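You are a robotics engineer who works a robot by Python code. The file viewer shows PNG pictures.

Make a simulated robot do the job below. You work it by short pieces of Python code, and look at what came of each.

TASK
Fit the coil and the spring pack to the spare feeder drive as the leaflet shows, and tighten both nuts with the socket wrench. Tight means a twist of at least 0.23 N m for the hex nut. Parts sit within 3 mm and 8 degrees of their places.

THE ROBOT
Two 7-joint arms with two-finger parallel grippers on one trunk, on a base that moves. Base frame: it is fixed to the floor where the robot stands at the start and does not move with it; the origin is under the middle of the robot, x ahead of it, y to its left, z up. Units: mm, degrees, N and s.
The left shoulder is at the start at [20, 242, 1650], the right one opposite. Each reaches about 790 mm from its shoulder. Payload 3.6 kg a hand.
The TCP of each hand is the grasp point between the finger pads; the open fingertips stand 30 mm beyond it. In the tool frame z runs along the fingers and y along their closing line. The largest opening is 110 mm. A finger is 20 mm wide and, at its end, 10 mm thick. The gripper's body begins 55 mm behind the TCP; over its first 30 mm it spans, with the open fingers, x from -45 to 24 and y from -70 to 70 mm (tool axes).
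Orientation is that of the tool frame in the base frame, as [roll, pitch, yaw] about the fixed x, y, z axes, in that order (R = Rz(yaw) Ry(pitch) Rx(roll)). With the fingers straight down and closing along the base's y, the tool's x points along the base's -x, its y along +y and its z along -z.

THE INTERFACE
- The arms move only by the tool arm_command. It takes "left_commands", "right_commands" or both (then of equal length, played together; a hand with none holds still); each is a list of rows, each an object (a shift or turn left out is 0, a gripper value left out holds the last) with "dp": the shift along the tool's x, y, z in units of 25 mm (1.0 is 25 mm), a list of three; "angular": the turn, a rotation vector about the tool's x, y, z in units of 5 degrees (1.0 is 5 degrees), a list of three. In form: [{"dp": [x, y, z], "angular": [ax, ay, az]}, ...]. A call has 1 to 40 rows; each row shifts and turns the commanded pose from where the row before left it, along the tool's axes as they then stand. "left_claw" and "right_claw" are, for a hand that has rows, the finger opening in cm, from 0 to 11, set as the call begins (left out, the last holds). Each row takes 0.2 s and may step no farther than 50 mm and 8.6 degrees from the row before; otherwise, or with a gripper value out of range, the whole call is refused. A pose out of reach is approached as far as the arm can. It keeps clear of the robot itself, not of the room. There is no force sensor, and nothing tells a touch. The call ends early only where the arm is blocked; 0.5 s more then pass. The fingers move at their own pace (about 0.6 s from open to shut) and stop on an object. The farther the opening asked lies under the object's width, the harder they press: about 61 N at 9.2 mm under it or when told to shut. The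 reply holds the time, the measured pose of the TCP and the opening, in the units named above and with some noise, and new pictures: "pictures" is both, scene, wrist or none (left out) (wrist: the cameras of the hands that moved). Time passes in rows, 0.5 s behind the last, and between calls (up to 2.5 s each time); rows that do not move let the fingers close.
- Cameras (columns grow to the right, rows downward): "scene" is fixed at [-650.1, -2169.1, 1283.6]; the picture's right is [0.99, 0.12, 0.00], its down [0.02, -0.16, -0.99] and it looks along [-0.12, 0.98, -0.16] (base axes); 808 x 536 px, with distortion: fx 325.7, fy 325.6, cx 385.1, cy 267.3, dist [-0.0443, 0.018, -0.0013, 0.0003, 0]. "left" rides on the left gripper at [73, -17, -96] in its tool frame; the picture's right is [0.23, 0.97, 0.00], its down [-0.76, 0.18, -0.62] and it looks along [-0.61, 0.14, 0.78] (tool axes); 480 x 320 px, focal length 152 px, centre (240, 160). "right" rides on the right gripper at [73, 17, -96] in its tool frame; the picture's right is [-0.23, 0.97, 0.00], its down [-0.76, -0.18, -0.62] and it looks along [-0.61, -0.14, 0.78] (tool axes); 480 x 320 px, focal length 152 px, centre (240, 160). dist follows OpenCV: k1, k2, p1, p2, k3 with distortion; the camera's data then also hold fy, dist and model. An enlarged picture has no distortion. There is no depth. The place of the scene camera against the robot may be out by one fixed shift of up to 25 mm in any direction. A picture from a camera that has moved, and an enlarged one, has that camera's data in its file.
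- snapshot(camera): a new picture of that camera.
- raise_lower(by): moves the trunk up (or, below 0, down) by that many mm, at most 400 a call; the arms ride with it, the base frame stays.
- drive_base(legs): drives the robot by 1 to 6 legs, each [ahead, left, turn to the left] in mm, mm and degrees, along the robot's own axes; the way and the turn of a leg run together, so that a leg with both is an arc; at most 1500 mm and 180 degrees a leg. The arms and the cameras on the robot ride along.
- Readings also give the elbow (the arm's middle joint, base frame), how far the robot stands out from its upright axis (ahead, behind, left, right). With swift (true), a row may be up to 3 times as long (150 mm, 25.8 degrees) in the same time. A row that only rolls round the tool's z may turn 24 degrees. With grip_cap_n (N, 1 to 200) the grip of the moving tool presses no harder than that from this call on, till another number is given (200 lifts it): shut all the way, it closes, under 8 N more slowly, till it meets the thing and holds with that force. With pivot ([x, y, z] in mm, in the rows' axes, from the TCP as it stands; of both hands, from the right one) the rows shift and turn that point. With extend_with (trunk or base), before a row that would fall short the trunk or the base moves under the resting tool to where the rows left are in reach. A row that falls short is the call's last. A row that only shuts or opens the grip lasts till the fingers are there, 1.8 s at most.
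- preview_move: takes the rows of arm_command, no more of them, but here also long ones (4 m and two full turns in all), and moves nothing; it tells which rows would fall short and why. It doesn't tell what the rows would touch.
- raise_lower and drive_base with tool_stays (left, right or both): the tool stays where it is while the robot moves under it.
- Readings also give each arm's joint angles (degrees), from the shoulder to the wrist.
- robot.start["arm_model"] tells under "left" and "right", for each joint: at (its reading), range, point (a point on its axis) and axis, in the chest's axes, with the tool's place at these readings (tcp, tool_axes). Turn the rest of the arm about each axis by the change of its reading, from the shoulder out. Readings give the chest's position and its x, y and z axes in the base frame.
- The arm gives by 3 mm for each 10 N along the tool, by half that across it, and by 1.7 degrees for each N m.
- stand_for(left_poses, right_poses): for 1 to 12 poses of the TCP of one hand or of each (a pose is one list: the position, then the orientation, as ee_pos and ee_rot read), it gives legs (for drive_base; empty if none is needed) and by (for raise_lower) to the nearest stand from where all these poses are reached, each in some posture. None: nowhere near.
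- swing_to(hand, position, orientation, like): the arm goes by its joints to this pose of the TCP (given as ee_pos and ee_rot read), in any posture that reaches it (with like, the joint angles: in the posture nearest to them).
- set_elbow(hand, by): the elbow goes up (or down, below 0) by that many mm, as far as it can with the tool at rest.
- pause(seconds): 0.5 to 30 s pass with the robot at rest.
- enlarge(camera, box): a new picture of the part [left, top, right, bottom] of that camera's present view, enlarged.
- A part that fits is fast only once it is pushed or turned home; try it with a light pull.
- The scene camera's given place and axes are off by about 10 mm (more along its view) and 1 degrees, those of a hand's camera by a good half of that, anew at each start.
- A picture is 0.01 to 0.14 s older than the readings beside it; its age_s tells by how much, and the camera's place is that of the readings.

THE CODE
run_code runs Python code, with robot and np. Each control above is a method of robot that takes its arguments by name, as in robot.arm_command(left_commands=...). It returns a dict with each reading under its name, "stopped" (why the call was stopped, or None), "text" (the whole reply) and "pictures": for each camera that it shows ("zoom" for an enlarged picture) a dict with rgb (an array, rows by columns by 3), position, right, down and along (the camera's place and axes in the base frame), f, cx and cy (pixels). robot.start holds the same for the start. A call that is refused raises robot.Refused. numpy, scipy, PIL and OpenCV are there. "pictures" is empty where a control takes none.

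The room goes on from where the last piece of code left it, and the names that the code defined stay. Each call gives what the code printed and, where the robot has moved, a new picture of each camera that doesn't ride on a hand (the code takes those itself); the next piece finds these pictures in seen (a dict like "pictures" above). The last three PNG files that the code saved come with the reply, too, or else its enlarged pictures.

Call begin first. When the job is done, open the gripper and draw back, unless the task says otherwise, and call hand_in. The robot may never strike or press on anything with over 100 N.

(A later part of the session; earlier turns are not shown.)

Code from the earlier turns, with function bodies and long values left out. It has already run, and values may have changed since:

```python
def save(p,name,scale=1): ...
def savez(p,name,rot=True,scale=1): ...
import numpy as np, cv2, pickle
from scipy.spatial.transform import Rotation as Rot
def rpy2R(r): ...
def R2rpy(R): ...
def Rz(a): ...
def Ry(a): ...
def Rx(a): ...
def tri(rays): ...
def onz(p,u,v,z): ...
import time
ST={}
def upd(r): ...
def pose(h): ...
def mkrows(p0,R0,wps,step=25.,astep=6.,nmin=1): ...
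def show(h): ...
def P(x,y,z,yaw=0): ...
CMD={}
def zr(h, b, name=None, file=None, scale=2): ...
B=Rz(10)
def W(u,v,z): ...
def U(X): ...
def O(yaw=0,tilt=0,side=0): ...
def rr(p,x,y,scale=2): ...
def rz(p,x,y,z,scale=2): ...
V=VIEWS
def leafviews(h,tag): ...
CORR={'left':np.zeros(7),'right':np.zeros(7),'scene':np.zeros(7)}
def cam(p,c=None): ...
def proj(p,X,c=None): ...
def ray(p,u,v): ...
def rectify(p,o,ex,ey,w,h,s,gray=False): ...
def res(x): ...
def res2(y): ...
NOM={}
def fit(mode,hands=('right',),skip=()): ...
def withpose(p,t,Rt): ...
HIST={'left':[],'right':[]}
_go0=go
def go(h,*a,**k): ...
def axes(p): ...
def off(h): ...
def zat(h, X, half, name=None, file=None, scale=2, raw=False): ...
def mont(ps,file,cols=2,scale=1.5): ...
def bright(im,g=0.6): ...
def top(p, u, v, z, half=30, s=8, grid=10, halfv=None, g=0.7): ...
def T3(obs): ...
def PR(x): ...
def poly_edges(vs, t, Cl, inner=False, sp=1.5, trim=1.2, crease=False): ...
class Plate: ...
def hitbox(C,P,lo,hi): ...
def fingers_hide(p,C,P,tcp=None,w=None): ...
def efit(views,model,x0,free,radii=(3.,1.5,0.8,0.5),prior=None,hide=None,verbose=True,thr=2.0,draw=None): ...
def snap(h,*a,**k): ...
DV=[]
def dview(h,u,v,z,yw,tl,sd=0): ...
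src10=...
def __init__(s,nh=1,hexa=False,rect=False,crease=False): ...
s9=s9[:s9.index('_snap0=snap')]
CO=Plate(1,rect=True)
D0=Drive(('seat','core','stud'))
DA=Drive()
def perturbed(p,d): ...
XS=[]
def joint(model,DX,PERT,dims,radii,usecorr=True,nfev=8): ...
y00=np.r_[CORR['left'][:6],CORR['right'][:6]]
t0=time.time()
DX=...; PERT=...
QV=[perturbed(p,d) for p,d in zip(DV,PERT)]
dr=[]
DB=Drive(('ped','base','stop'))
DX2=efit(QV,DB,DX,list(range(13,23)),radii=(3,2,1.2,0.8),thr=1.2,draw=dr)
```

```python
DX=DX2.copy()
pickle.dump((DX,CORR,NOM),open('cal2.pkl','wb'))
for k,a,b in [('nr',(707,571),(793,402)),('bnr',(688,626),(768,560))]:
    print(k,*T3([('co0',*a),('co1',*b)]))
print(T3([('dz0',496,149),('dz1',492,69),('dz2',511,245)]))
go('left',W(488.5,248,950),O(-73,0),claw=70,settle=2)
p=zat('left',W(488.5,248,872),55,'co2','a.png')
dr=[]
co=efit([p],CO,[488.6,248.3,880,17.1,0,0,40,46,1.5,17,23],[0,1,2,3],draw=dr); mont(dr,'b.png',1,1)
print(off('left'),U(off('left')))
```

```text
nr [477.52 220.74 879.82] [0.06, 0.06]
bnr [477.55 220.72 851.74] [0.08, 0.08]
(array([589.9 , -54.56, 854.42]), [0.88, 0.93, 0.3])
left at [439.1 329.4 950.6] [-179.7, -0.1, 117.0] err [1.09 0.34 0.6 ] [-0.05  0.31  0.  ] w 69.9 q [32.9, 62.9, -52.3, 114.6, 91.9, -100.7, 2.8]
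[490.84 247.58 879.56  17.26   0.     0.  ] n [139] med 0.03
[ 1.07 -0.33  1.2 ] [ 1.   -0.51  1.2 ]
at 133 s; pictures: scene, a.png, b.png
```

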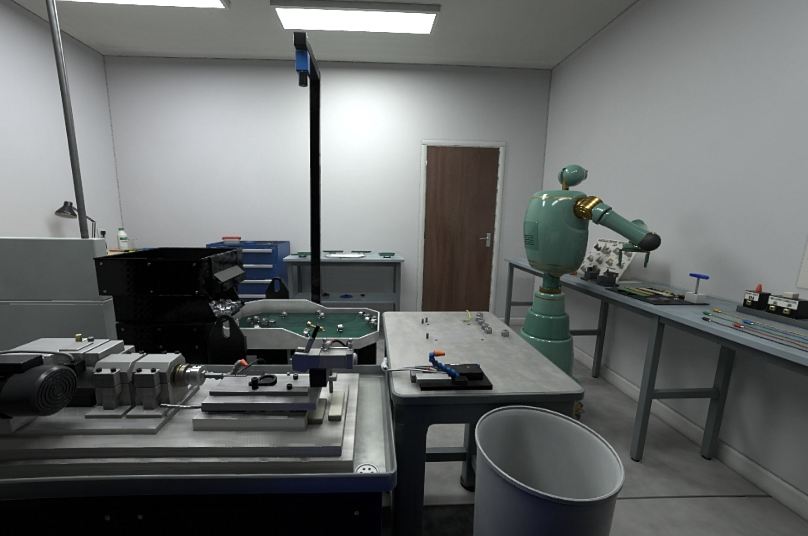

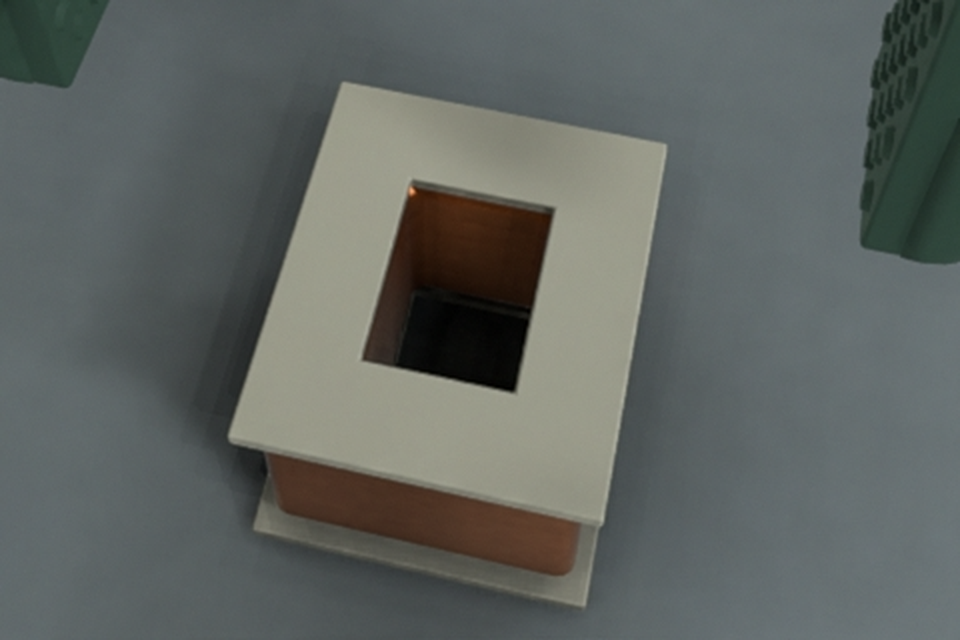

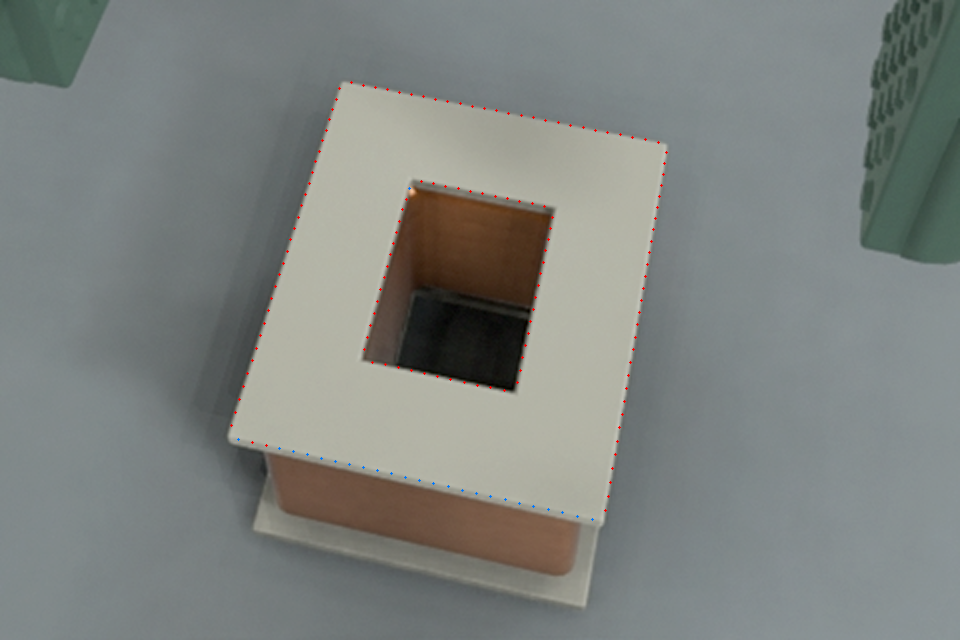

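```python
src11=r'''
RH={'left':[],'right':[]}
def go(h,*a,free=True,**k):
    had=h in CMD
    old=CMD.get(h)
    r=_go0(h,*a,**k)
    if not had or h not in CMD: HIST[h]=[]; RH[h]=[]
    if h in CMD and free and (old is None or np.linalg.norm(old[0]-CMD[h][0])>0.5):
        t,Rt=pose(h); HIST[h].append(t-CMD[h][0])
        if old is None or np.abs(old[1]-CMD[h][1]).max()>0.02: RH[h].append(Rot.from_matrix(Rt@CMD[h][1].T).as_rotvec())
    return r
def roff(h):
    H=RH[h][-15:]
    return Rot.from_rotvec(np.mean(H,0) if H else np.zeros(3)).as_matrix()
def off(h):
    H=HIST[h][-25:]
    return np.mean(H,0) if H else np.zeros(3)
def gt(h,b,R=None,via=(),**k):
    # go to a true bench position, correcting the known offset of the commanded chain
    o=off(h); Rc=CMD[h][1] if R is None else roff(h).T@R
    wps=[(W(*v[0])-o,Rc if v[1] is None else roff(h).T@v[1]) for v in via]+[(W(*b)-o,Rc)]
    return go(h,wps=wps,**k)
def rel(h,d=(0,0,0),dR=None,about=None,**k):
    p,R=CMD[h]; q=p+W(*d)
    if dR is not None:
        if about is not None: q=q+(dR-np.eye(3))@(p+off(h)-about)
        R=dR@R
    return go(h,q,R,**k)
def grip(h,w,cap=None,n=1):
    a={h+'_commands':[{'dp':[0,0,0]}]*n,h+'_claw':w/10.}
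    if cap: a['grip_cap_n']=cap
    r=upd(robot.arm_command(**a)); print(h,'w',ST[h+'_grip_width'],'pos',U(pose(h)[0]),'t',ST['time_s']); return r
def inhand(p,x):
    o,R=PR(x); t,Rt=p['tcp']; return Rt.T@(o-t),Rt.T@R
def tox(o,R,x):
    y=np.array(x,float); y[:3]=U(o); e=Rot.from_matrix(B.T@R).as_euler('zxy',degrees=True); y[3],y[4],y[5]=e; return y
def fromhand(p,ih,x):
    t,Rt=p['tcp']; return tox(t+Rt@ih[0],Rt@ih[1],x)
'''
open('h11.py','w').write(src11); exec(src11)
RH['left']=[np.radians([-0.08,0.2,0.0])]*4; RH['right']=[np.radians([0.27,0.08,0.14])]*6
xx=np.array([1,2,3,20,5,-7.]); print(tox(*PR(xx),xx))
gt('left',(490.4,247.8,892),O(-72.8),step=15,settle=1)
p=zat('left',W(490,248,875),60,'co3','a.png')
co=efit([p],CO,co,[0,1,2,3]); print(inhand(p,co))
grip('left',0,cap=25,n=7)
p=zat('left',W(490,248,875),60,'co4','b.png')
co=efit([p],CO,co,[0,1,2,3,4,5]); print(inhand(p,co))
```

```text
[ 1.  2.  3. 20.  5. -7.]
left at [439.1 330.6 891.4] [-180.0, 0.1, 117.1] err [-0.07  1.09  0.81] [-0.17  0.15 -0.1 ] w 69.9 q [28.0, 58.2, -53.5, 106.5, 82.3, -92.3, -3.8]
[490.78 246.93 879.52  17.33   0.     0.  ] n [135] med 0.03
(array([-1.39,  0.12, 12.07]), array([[ 0.,  1., -0.],
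       [ 1., -0., -0.],
       [-0., -0., -1.]]))
left w 39.5 pos [489.71 249.76 891.7 ] t 137.5
[490.61 247.9  880.12  17.07  -1.24  -0.06] n [106] med 0.04
(array([-0.82,  0.41, 11.73]), array([[ 0.  ,  1.  ,  0.02],
       [ 1.  , -0.  ,  0.  ],
       [ 0.  ,  0.02, -1.  ]]))
at 138 s; pictures: scene, a.png, b.png
```

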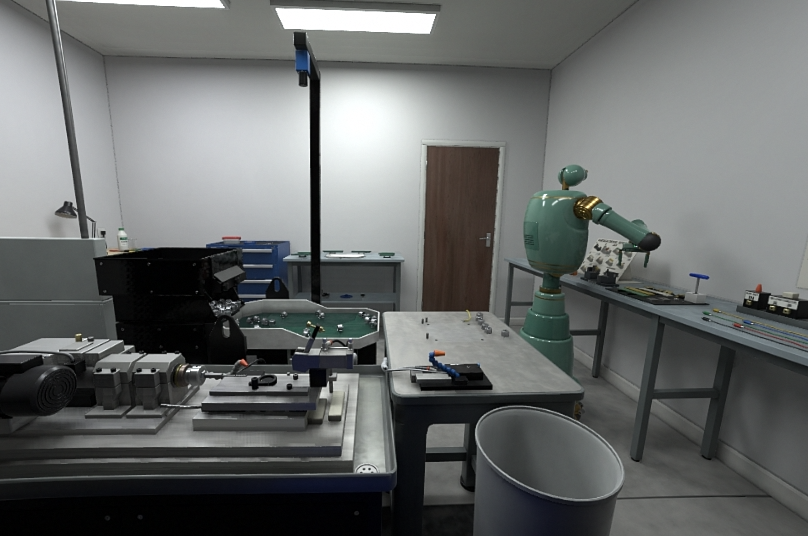

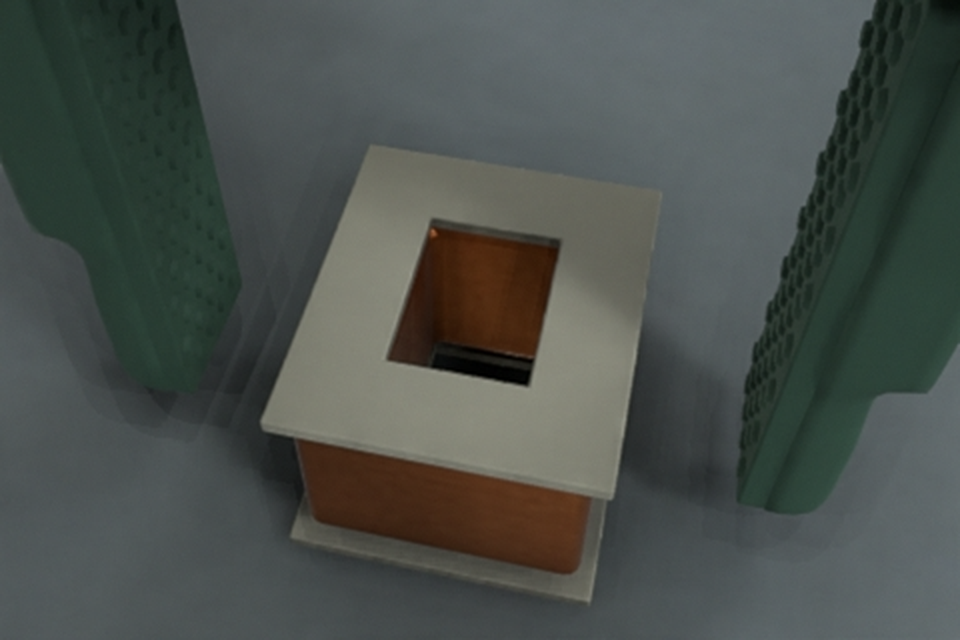

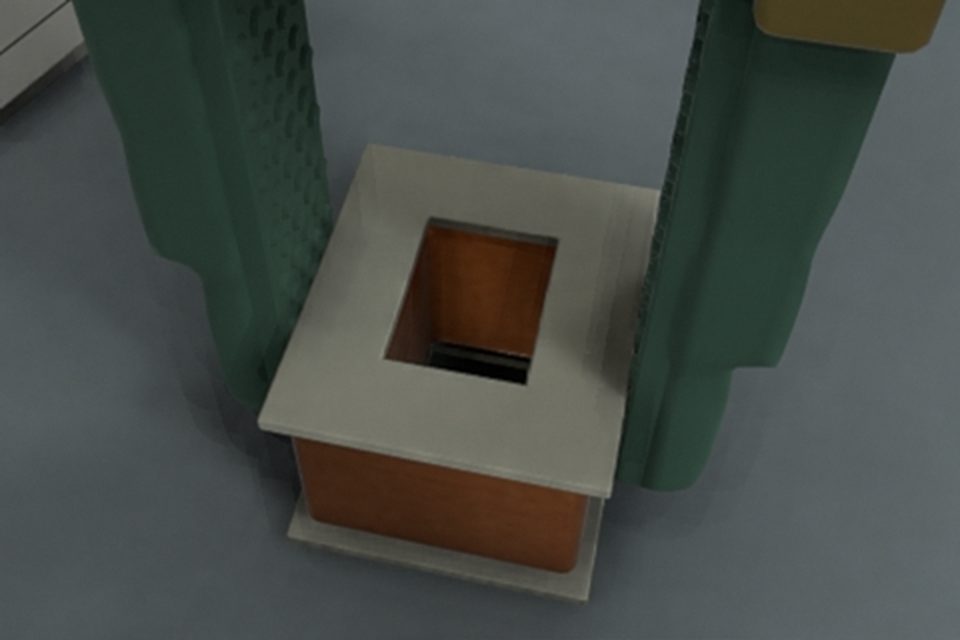

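```python
src12=r'''
class Coil:
    top=Plate(1,rect=True); fl=Plate(1)
    def select(s,x,C):
        o,R=PR(x); Cl=R.T@(C-o); vs=s.top.verts(x); hv=s.top.hv(x); H=x[11]
        P=[];T=[]
        for V_,z0,inner in((vs,0,False),(vs,-H+x[8],False),(hv,0,True)):
            for i,t,l in poly_edges(V_,x[8],Cl,inner=inner):
                a=V_[i];b=V_[(i+1)%4]; P.append([*(a+(b-a)*t),z0-l*x[8]]); T.append([*((b-a)/np.linalg.norm(b-a)),0])
        P=np.array(P);T=np.array(T); low=P[:,2]<-5
        hid=low&(hitbox(Cl,P,[-x[6]/2-.5,-x[7]/2-.5,-x[8]],[x[6]/2+.5,x[7]/2+.5,0])|hitbox(Cl,P,[-x[6]/2+1.5,-x[7]/2+1.5,-H+2],[x[6]/2-1.5,x[7]/2-1.5,0]))
        return P[~hid],T[~hid],x[11]
    def pts(s,x,sel):
        o,R=PR(x); P=sel[0].copy(); P[P[:,2]<-5,2]-=x[11]-sel[2]; return P@R.T+o,sel[1]@R.T
def hider(x,lo,hi):
    def f(p,C,P):
        o,R=PR(x); return hitbox(R.T@(C-o),(P-o)@R,lo,hi)
    return f
def drel(xd,X):
    o,R=PR(xd); return R.T@(X-o)
'''
open('h12.py','w').write(src12); exec(src12)
COIL=Coil()
cx=efit([V['co2']],COIL,np.r_[490.8,247.6,879.6,17.26,0,0,40,46,1.5,17,23,29.5],[0,1,2,3,11],radii=(1.5,1,.6))
cx=efit([V['co3']],COIL,cx,[0,1,2,3,11],radii=(1.5,1,.6))
cx=efit([V['co4']],COIL,cx,[0,1,2,3,4,5],radii=(1.5,1,.6)); ihc=inhand(V['co4'],cx); print(ihc)
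gt('left',(490.4,247.8,1015),O(-72.8),step=20)
gt('left',(490.2,-28.5,1015),O(-90.2))
gt('left',(490.2,-28.5,951),O(-90.2),step=15,settle=1)
p=zat('left',W(490,-28,920),60,'co5'); p2=zat('left',W(490,-50,920),110,'co5w')
dr=[]
cx=efit([p],COIL,fromhand(p,ihc,cx),[0,1,2,3,4,5],radii=(1.5,1,.6),draw=dr); print(inhand(p,cx))
xd=efit([p2],DA,DX,[0,1,2,3],radii=(2,1.2,.8),thr=1.2,hide=hider(cx,[-21,-24,-31],[21,24,1]),draw=dr,prior={3:.15})
mont(dr,'a.png',2,1)
```

```text
[490.81 247.7  879.7   17.29   0.     0.    40.    46.     1.5   17.    23.    28.63] n [196] med 0.03
[490.7  247.18 879.68  17.34   0.     0.    40.    46.     1.5   17.    23.    28.45] n [194] med 0.03
[490.94 247.24 879.86  17.42   0.05   0.09] n [147] med 0.05
(array([-1.55,  0.54, 12.  ]), array([[ 0.01,  1.  , -0.  ],
       [ 1.  , -0.01, -0.  ],
       [-0.  , -0.  , -1.  ]]))
left at [ 441.1  330.9 1012.8] [179.9, 0.0, 117.1] err [ 1.88  1.48 -0.82] [-0.03  0.11 -0.1 ] w 19.5 q [40.6, 67.0, -51.7, 120.5, 103.1, -108.5, 8.9]
left at [ 487.5   57.5 1014.7] [-179.8, -0.3, 99.7] err [0.56 0.31 0.95] [ 0.18  0.45 -0.1 ] w 0.1 q [57.9, 21.1, -73.7, 111.0, 106.4, -129.3, 37.9]
left at [487.5  58.  948.6] [-179.8, -0.2, 99.8] err [ 0.55  0.83 -1.16] [ 0.14  0.48 -0.02] w 0.1 q [47.8, 20.1, -71.9, 105.0, 91.9, -123.4, 27.2]
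[489.52 -13.6  934.06  -1.23  11.96 -19.04] n [28] med 0.02
(array([14.61, -0.69, 16.08]), array([[-0.02,  0.98, -0.21],
       [ 0.95, -0.05, -0.32],
       [-0.32, -0.2 , -0.92]]))
[489.82 -28.11 913.32  -0.07   0.     0.  ] n [30] med 0.04
at 144 s; pictures: scene, a.png
```

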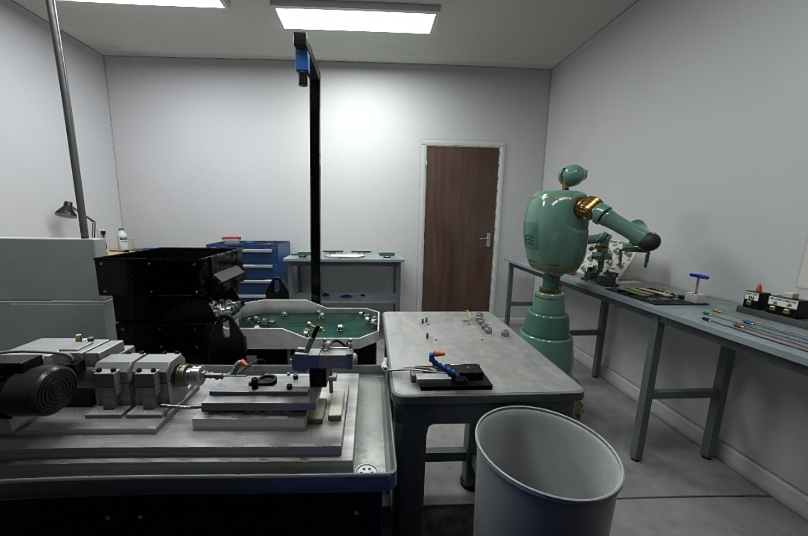

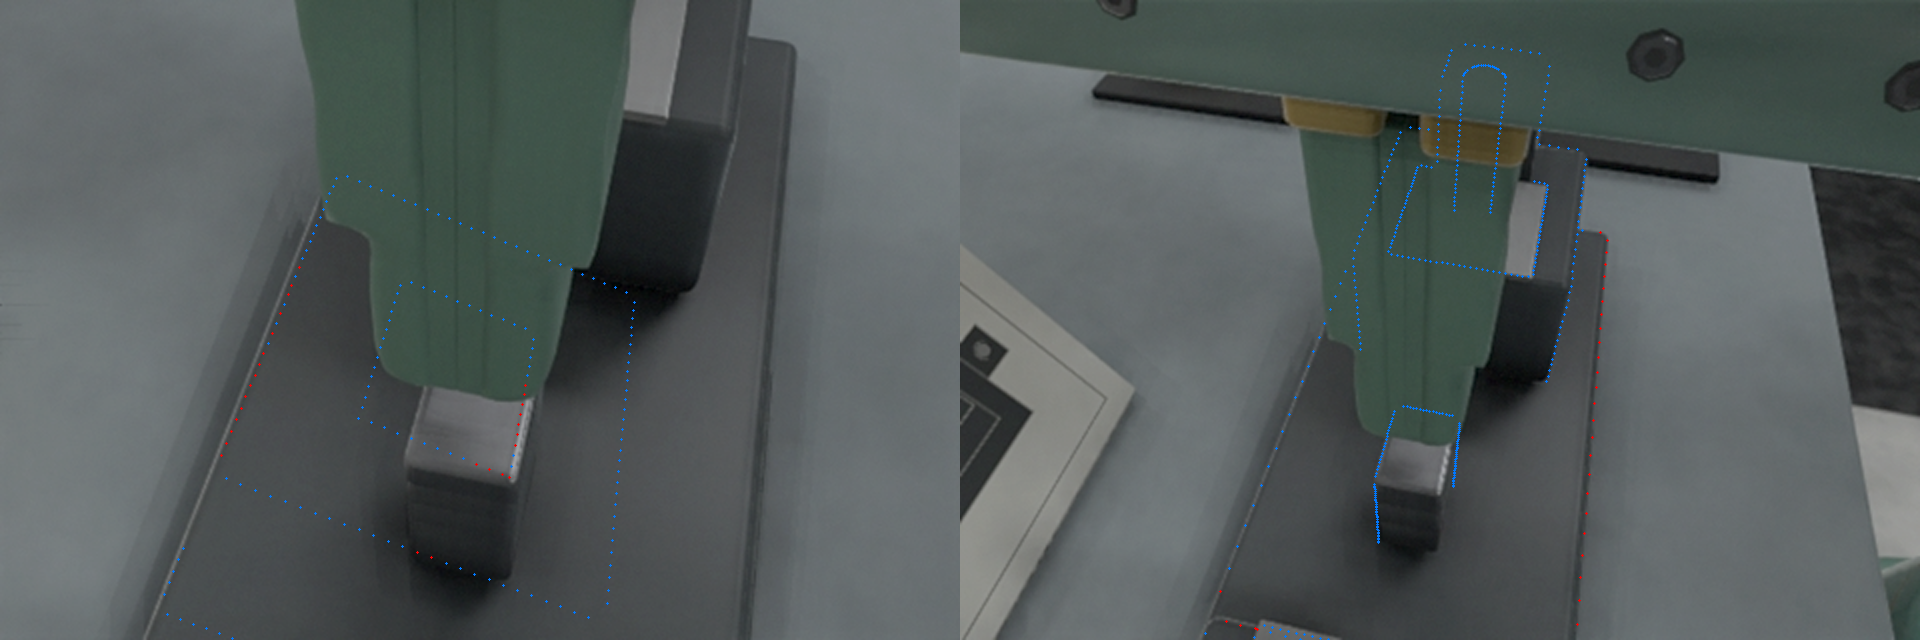

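```python
gt('left',(490.2,-28.5,1020),O(-90.2),step=25)
gt('left',(480,240,1020),O(-20,0),claw=110,settle=1)
savez(snap('left','x'),'a.png',scale=2)
savez(snap('scene',box=[560,240,640,295]),'b.png',rot=False)
```

```text
left at [ 488.    56.9 1018.7] [-179.9, -0.2, 99.7] err [ 1.04 -0.22 -0.18] [ 0.15  0.38 -0.12] w 0.1 q [58.2, 21.2, -73.2, 111.5, 107.4, -130.1, 38.7]
left at [ 432.1  320.4 1020.4] [179.9, 0.1, 169.8] err [1.83 0.62 1.46] [ 0.05  0.13 -0.22] w 109.9 q [45.4, 69.1, -57.9, 123.7, 103.3, -105.9, 63.8]
at 148 s; pictures: scene, a.png, b.png
```

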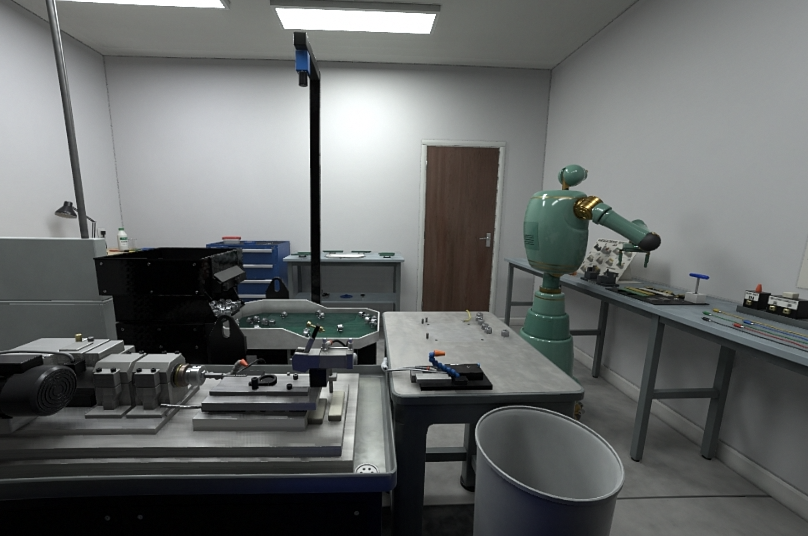

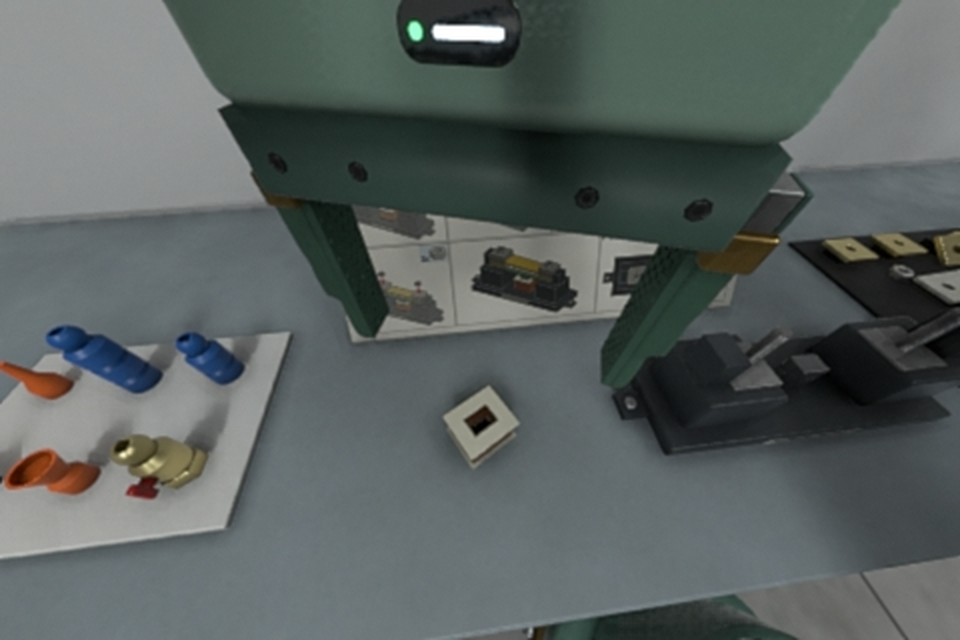

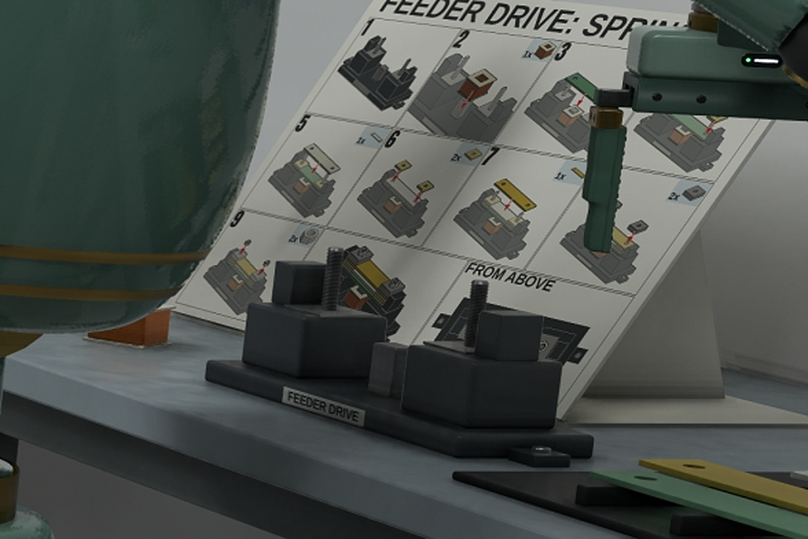

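```python
gt('left',(490.4,247.8,950),O(-72.8),claw=70,settle=1)
p=zat('left',W(490,248,872),55,'co6')
dr=[]
cx=efit([p],COIL,np.r_[490.8,247.6,879.6,17.26,0,0,40,46,1.5,17,23,28.5],[0,1,2,3],draw=dr); mont(dr,'a.png',1,1)
```

```text
left at [440.2 329.7 949.8] [179.9, 0.3, 117.0] err [1.09 0.47 0.88] [-0.24  0.   -0.25] w 69.8 q [36.7, 64.4, -57.7, 114.3, 91.0, -96.5, 1.8]
[494.08 247.74 880.23  28.86   0.     0.  ] n [96] med 0.05
at 151 s; pictures: scene, a.png
```

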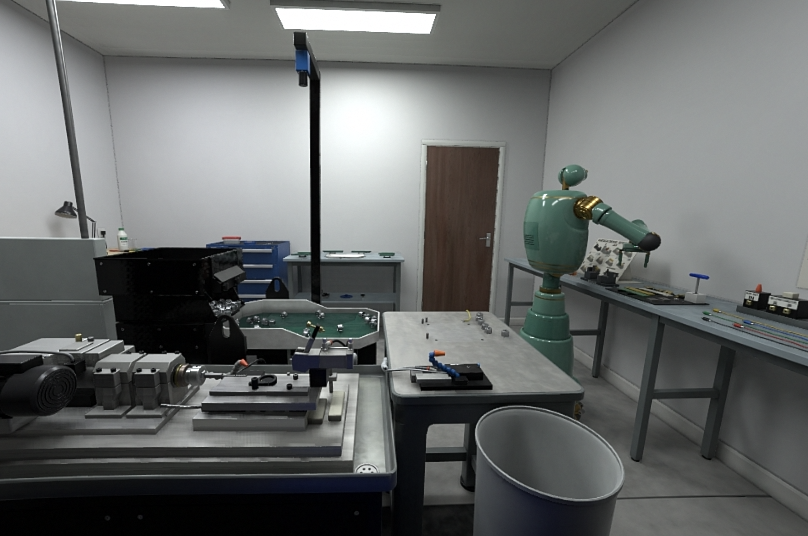

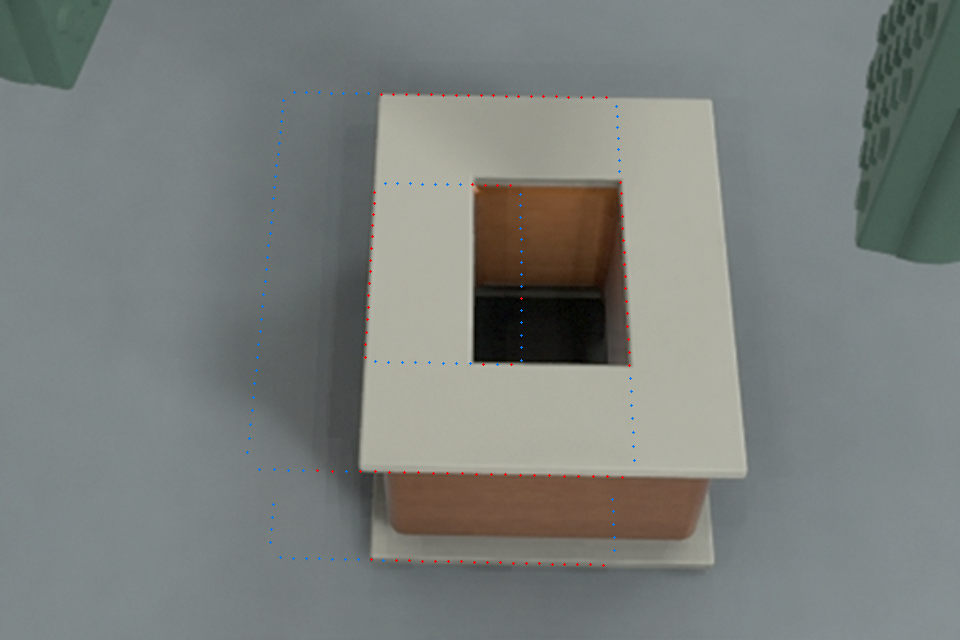

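```python
cx=efit([p],COIL,np.r_[483.5,245,879.6,28.9,0,0,40,46,1.5,17,23,28.5],[0,1,2,3],draw=dr); mont(dr[-1:],'a.png',1,1)
print(ST['time_s'])
for i in range(4):
    r=upd(robot.arm_command(left_commands=[{'dp':[0,0,0.02*(-1)**i]}],left_claw=0)); print(r['time_s'],r['left_grip_width'])
print(r['text'])
grip('left',70)
```

```text
[484.02 242.03 879.98  28.96   0.     0.  ] n [188] med 0.05
150.9
154.8 0.1
155.3 0.1
155.8 0.1
156.0 0.1
time_s: 156.0
left_ee_pos: [440.7, 331.0, 948.4]
left_ee_rot: [180.0, -0.1, 117.0]
left_grip_width: 0.1
left_joint angles: [37.1, 64.1, -57.9, 114.0, 91.3, -97.2, 2.2]
left_elbow: [196.6, 474.7, 1200.0]
right_ee_pos: [531.4, -190.5, 1029.1]
right_ee_rot: [179.9, 0.1, -109.9]
right_grip_width: 110.0
right_joint angles: [46.3, 45.3, -55.5, 123.5, 110.4, -131.5, 52.6]
right_elbow: [430.9, -457.7, 1160.6]
left joints allow a turn about the tool's z of: [170.0, -170.0]
trunk travel left (down, up): [-435.0, 328.0]
robot x, y, heading: [144.0, -57.2, 9.8]
stands out: [423.0, 310.0, 586.0, 520.0]
chest position: [164.0, -52.7, 1321.9]
chest axes: [[0.9835, 0.1728, -0.0539], [-0.173, 0.9849, -0.0001], [0.0531, 0.0094, 0.9985]]
left w 70.1 pos [490.99 249.53 948.6 ] t 156.8
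at 157 s; pictures: scene, a.png
```

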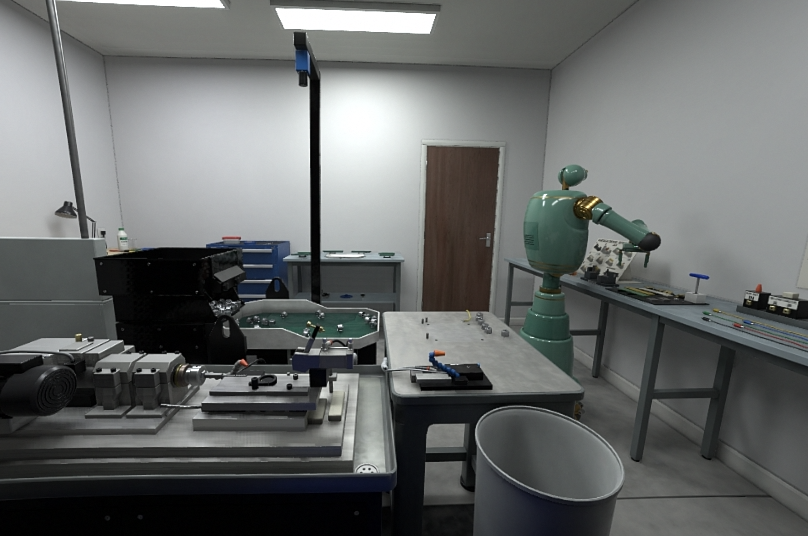

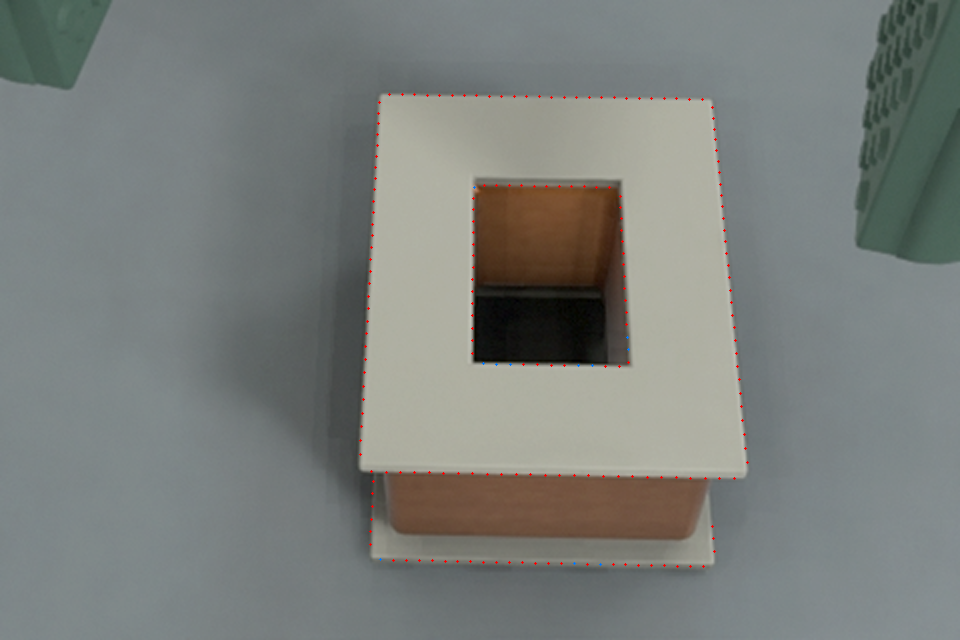

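```python
gt('left',(484,242.3,930),O(-61),step=15)
gt('left',(484,242.3,888),O(-61),step=15,settle=1)
grip('left',46,cap=200)
grip('left',31,n=3)
p=zat('left',W(484,242,872),60,'co7'); cx=efit([p],COIL,cx,[0,1,2,3,4,5],radii=(2,1,.6)); print(inhand(p,cx)[0]); ihc=inhand(p,cx)
rel('left',(0,0,4),step=2,settle=1)
for i in range(3):
    p=zat('left',W(484,242,876),60,'co8'); cx=efit([p],COIL,fromhand(p,ihc,cx),[0,1,2,3,4,5],radii=(3,2,1,.6),draw=dr); print(inhand(p,cx)[0],ST['left_grip_width']); ihc=inhand(p,cx)
    upd(robot.pause(seconds=2))
mont(dr[-1:],'a.png',1,1)
```

```text
left at [435.1 323.1 928.3] [179.8, 0.1, 129.0] err [ 1.35  0.42 -0.63] [ 0.   -0.02 -0.08] w 70.1 q [34.8, 62.8, -58.8, 113.1, 87.4, -94.5, 13.7]
left at [435.7 323.7 887.1] [179.9, 0.1, 128.9] err [1.97 1.04 0.1 ] [-0.05  0.03 -0.18] w 70.1 q [31.6, 59.2, -59.8, 107.1, 81.3, -89.2, 9.7]
left w 46.1 pos [485.4  241.99 887.5 ] t 159.3
left w 39.3 pos [484.6  243.25 887.5 ] t 160.3
[484.17 243.39 880.17  29.13   0.09   0.13] n [149] med 0.05
[0.75 0.53 7.6 ]
left at [435.3 323.7 890.3] [-179.9, -0.1, 128.9] err [ 1.57  1.04 -0.7 ] [-0.02  0.31 -0.18] w 39.3 q [31.8, 59.5, -59.7, 107.7, 81.9, -89.6, 10.0]
[484.42 243.65 883.98  28.99   0.46   0.4 ] n [143] med 0.03
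[1.07 0.48 7.18] 39.3
[484.56 243.63 883.96  28.99   0.44   0.4 ] n [145] med 0.03
[1.08 0.47 7.16] 39.3
[484.6  243.63 883.98  29.06   0.44   0.32] n [143] med 0.03
[1.08 0.48 7.15] 39.3
at 167 s; pictures: scene, a.png
```

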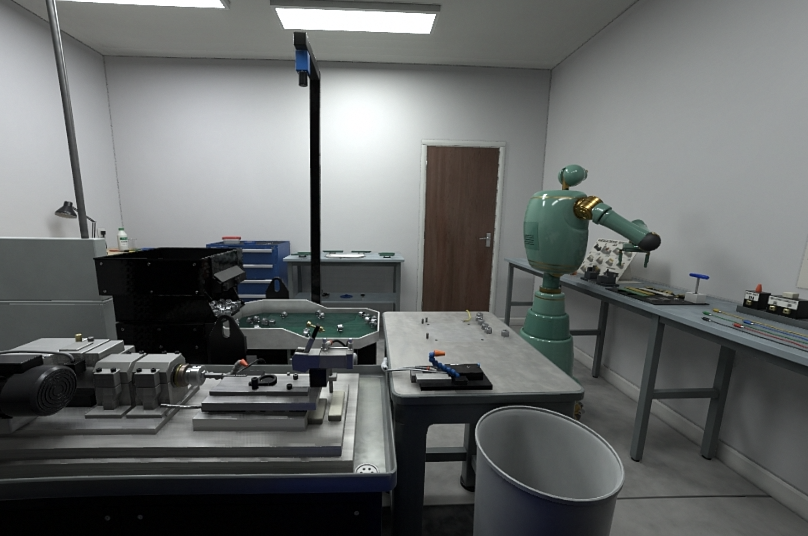

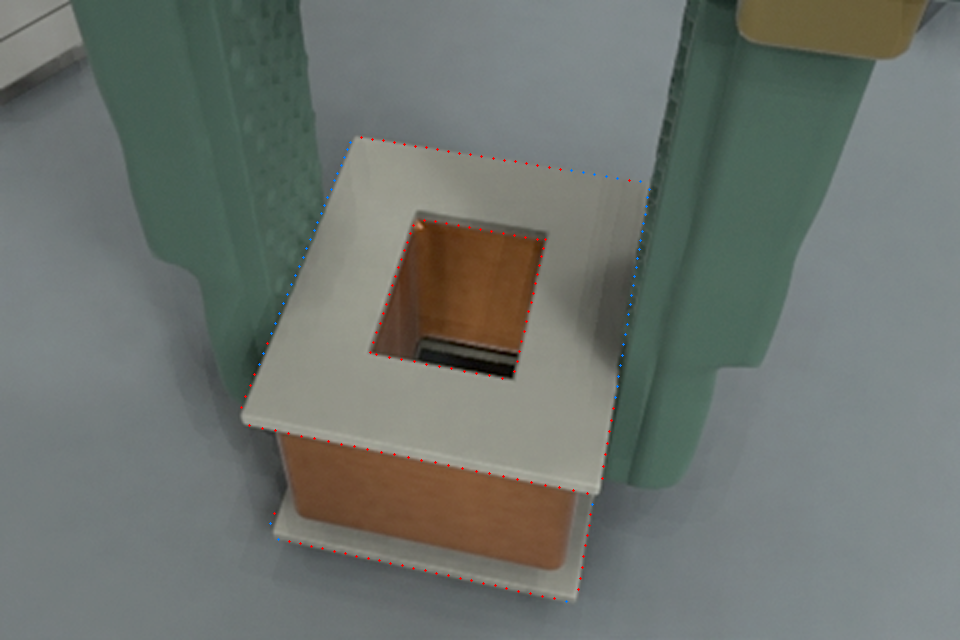

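```python
def chk(h,model,x,ih,half=60,radii=(2,1,.6),free=(0,1,2,3,4,5),prior=None):
    t,Rt=pose(h); p=zat(h,t+Rt@ih[0]-np.array([0,0,8 if model is COIL else 0]),half,'chk'); d=[]
    x=efit([p],model,fromhand(p,ih,x),free,radii=radii,draw=d,verbose=False,prior=prior); i2=inhand(p,x)
    print('part',x[:6],'inhand',i2[0],'drot',np.degrees(Rot.from_matrix(i2[1]@ih[1].T).as_rotvec()),'n',int(LASTOBS[0][2].sum()),'w',ST[h+'_grip_width'])
    return x,i2,d[0]
for dz,st in[(8,4),(15,8),(30,10)]:
    rel('left',(0,0,dz),step=st,quiet=True); cx,ih2,im=chk('left',COIL,cx,ihc)
    if np.linalg.norm(ih2[0]-ihc[0])>1.5 or ST['left_grip_width']<38: break
mont([im],'a.png',1,1)
```

```text
part [483.82 243.55 892.4   29.08   0.52   0.47] inhand [1.16 0.48 7.05] drot [0.05 0.14 0.04] n 143 w 39.3
part [483.95 243.86 906.79  29.09   0.76   0.19] inhand [1.1  0.5  7.16] drot [-0.26  0.12 -0.09] n 142 w 39.3
part [484.91 242.67 935.69  29.59  -0.25  -1.17] inhand [-0.18  0.66  8.9 ] drot [-0.94 -1.3  -0.47] n 142 w 39.3
at 170 s; pictures: scene, a.png
```

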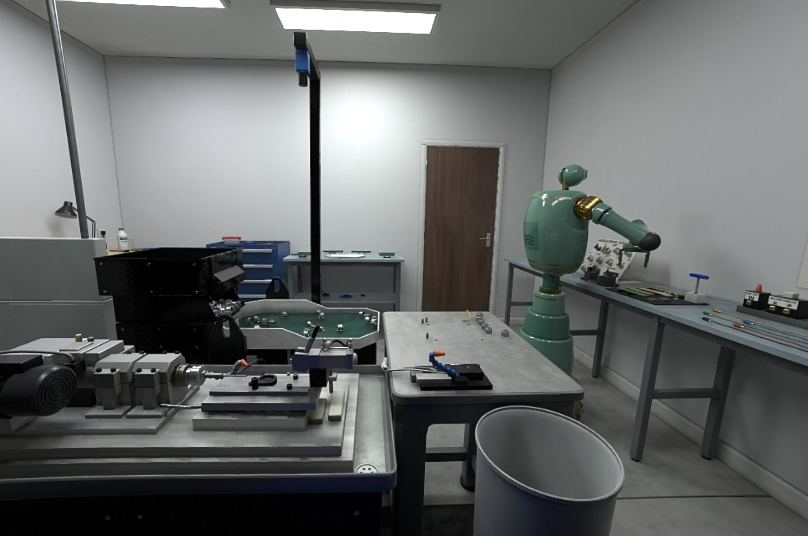

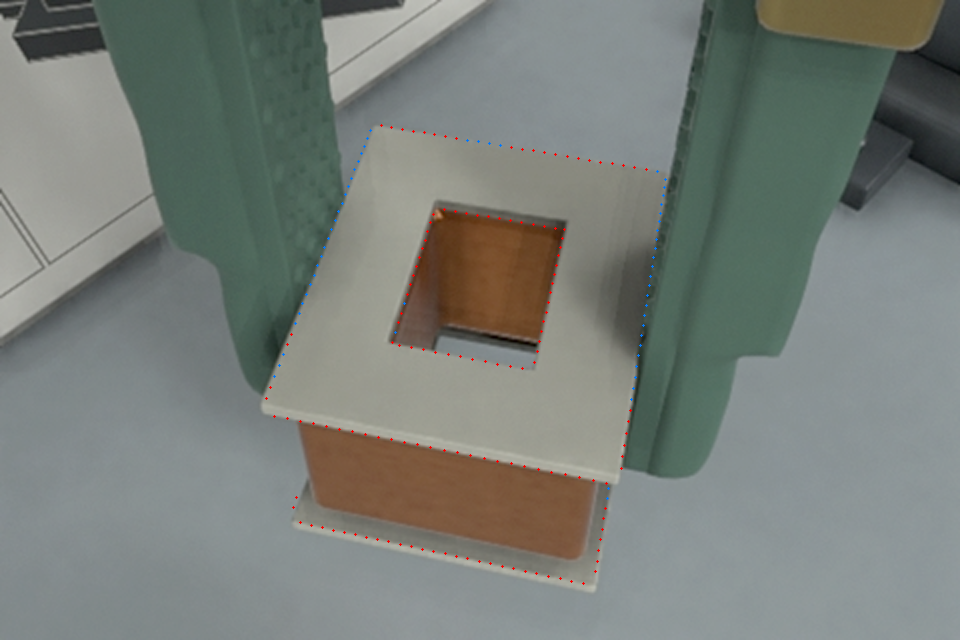

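```python
src13=r'''
def same(p,q):
    # picture p resampled into the box of q (same camera, both in hand frame)
    H,Wd=q['rgb'].shape[:2]; k=p['f']/q['f']
    a,b=np.meshgrid(np.arange(Wd)+.5,np.arange(H)+.5)
    return cv2.remap(p['rgb'],((a-q['cx'])*k+p['cx']-.5).astype(np.float32),((b-q['cy'])*k+p['cy']-.5).astype(np.float32),cv2.INTER_CUBIC)
def anag(p,q):
    a=cv2.cvtColor(same(p,q),cv2.COLOR_RGB2GRAY); b=cv2.cvtColor(q['rgb'],cv2.COLOR_RGB2GRAY)
    return cv2.resize(np.ascontiguousarray(np.rot90(bright(np.dstack([a,b,b]),0.7),2)),None,fx=2,fy=2,interpolation=cv2.INTER_CUBIC)
'''
open('h13.py','w').write(src13); exec(src13)
mont([anag(V['co8'],V['chk'])],'a.png',1,1)
```

```text
at 170 s; pictures: a.png
```

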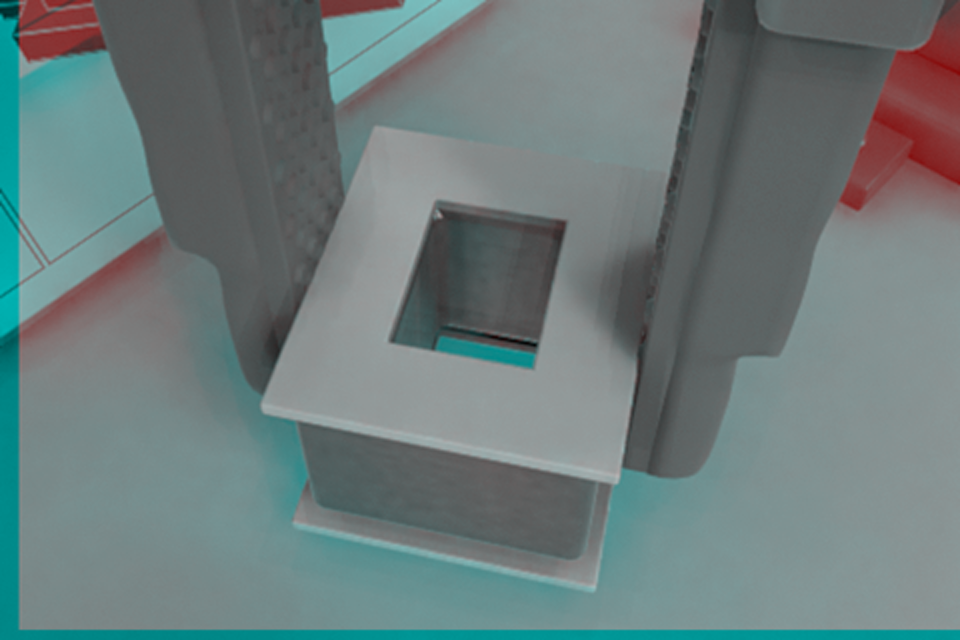

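```python
rel('left',(0,0,65),step=10,quiet=True); print(ST['left_grip_width'])
if ST['left_grip_width']>38:
    gt('left',(490.2,-28.5,1008),O(-90.2),step=15,astep=3); print(ST['left_grip_width'])
if ST['left_grip_width']>38:
    gt('left',(489.7,-29.4,946),O(-90.2),step=10,settle=1)
    p=zat('left',W(490,-28,922),60,'co9'); p2=zat('left',W(490,-50,920),110,'co9w')
    dr=[]
    cx=efit([p],COIL,fromhand(p,ihc,cx),[0,1,2,3,4,5],radii=(1,.6),draw=dr); print(inhand(p,cx))
    xd=efit([p2],DA,DX,[0,1,2,3],radii=(2,1.2,.8),thr=1.2,hide=hider(cx,[-21,-24,-31],[21,24,1]),draw=dr,prior={3:.15})
    mont(dr,'a.png',2,1)
```

```text
39.3
left at [ 487.2   57.9 1007.9] [179.7, 0.0, 99.8] err [0.4  1.12 0.58] [ 0.01 -0.12 -0.08] w 39.3 q [57.6, 21.5, -74.3, 111.2, 104.6, -127.7, 37.0]
39.3
left at [487.1  56.7 946.7] [179.8, -0.1, 99.8] err [0.64 0.95 1.33] [ 0.1  -0.04 -0.08] w 39.3 q [49.2, 20.5, -74.1, 104.9, 91.1, -120.7, 26.9]
[490.18 -27.86 939.03   0.04   0.75  -0.56] n [149] med 0.04
(array([1.18, 0.5 , 7.04]), array([[ 0.  ,  1.  , -0.01],
       [ 1.  , -0.  , -0.01],
       [-0.01, -0.01, -1.  ]]))
[490.1  -29.28 911.7   -0.13   0.     0.  ] n [96] med 0.07
at 178 s; pictures: scene, a.png
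```

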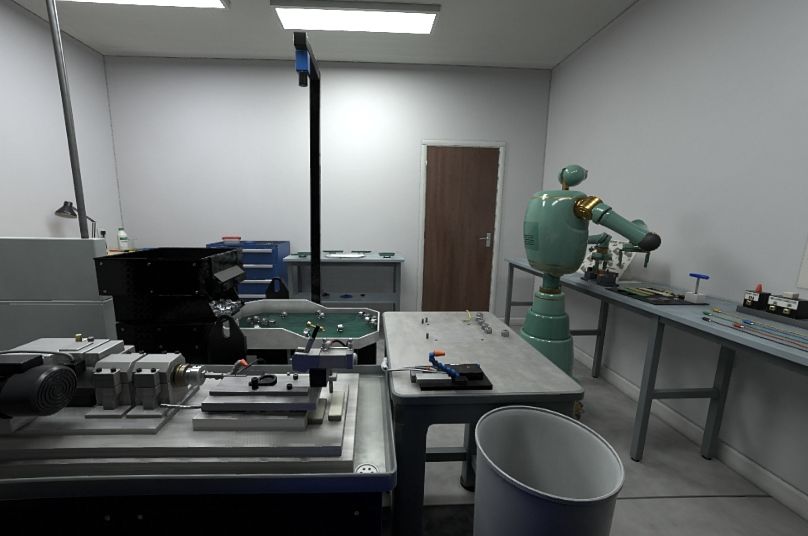

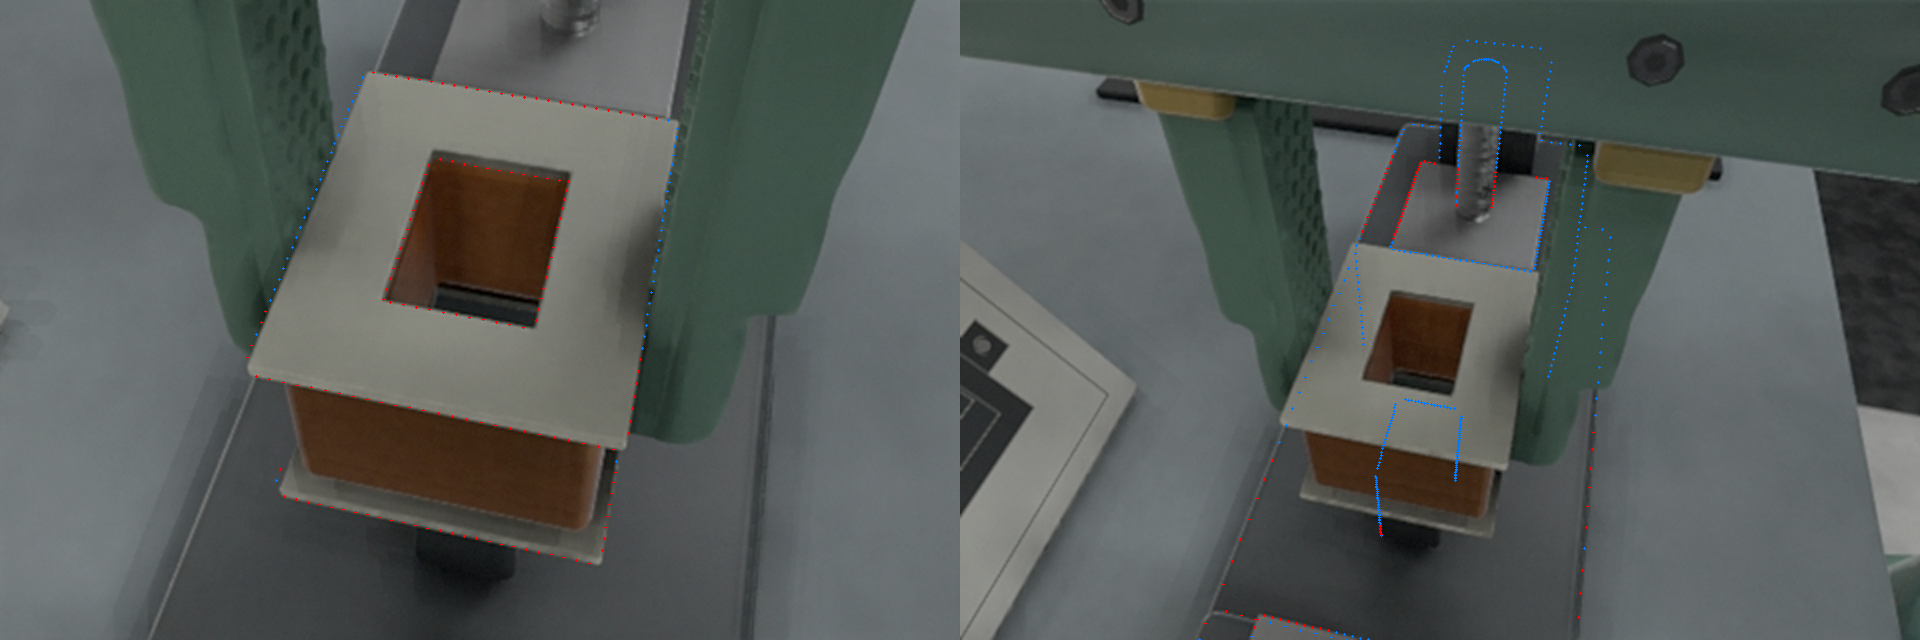

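```python
def preview(h,wps):
    p0,R0=CMD[h]; rows=mkrows(p0,R0,wps,100,20)
    r=robot.preview_move(**{h+'_commands':rows}); print(r['text'])
preview('right',[(W(420,-200,1000),O(45,30)),(W(395,-123,970),O(45,45))])
gt('right',(395,-123,970),O(45,45),via=[((420,-200,1000),O(45,30))],claw=40,settle=1)
savez(snap('right'),'a.png',scale=2)
p3=zat('right',W(490,-28,912),60,'ob1','b.png')
```

```text
every row is in reach
right at [410.4 -51.9 971.1] [-179.8, 45.0, -125.1] err [ 1.03 -0.17  0.45] [ 0.19 -0.04 -0.1 ] w 39.8 q [-12.3, 23.9, -42.9, 138.2, 24.3, -77.6, 27.1]
at 181 s; pictures: scene, a.png, b.png
```

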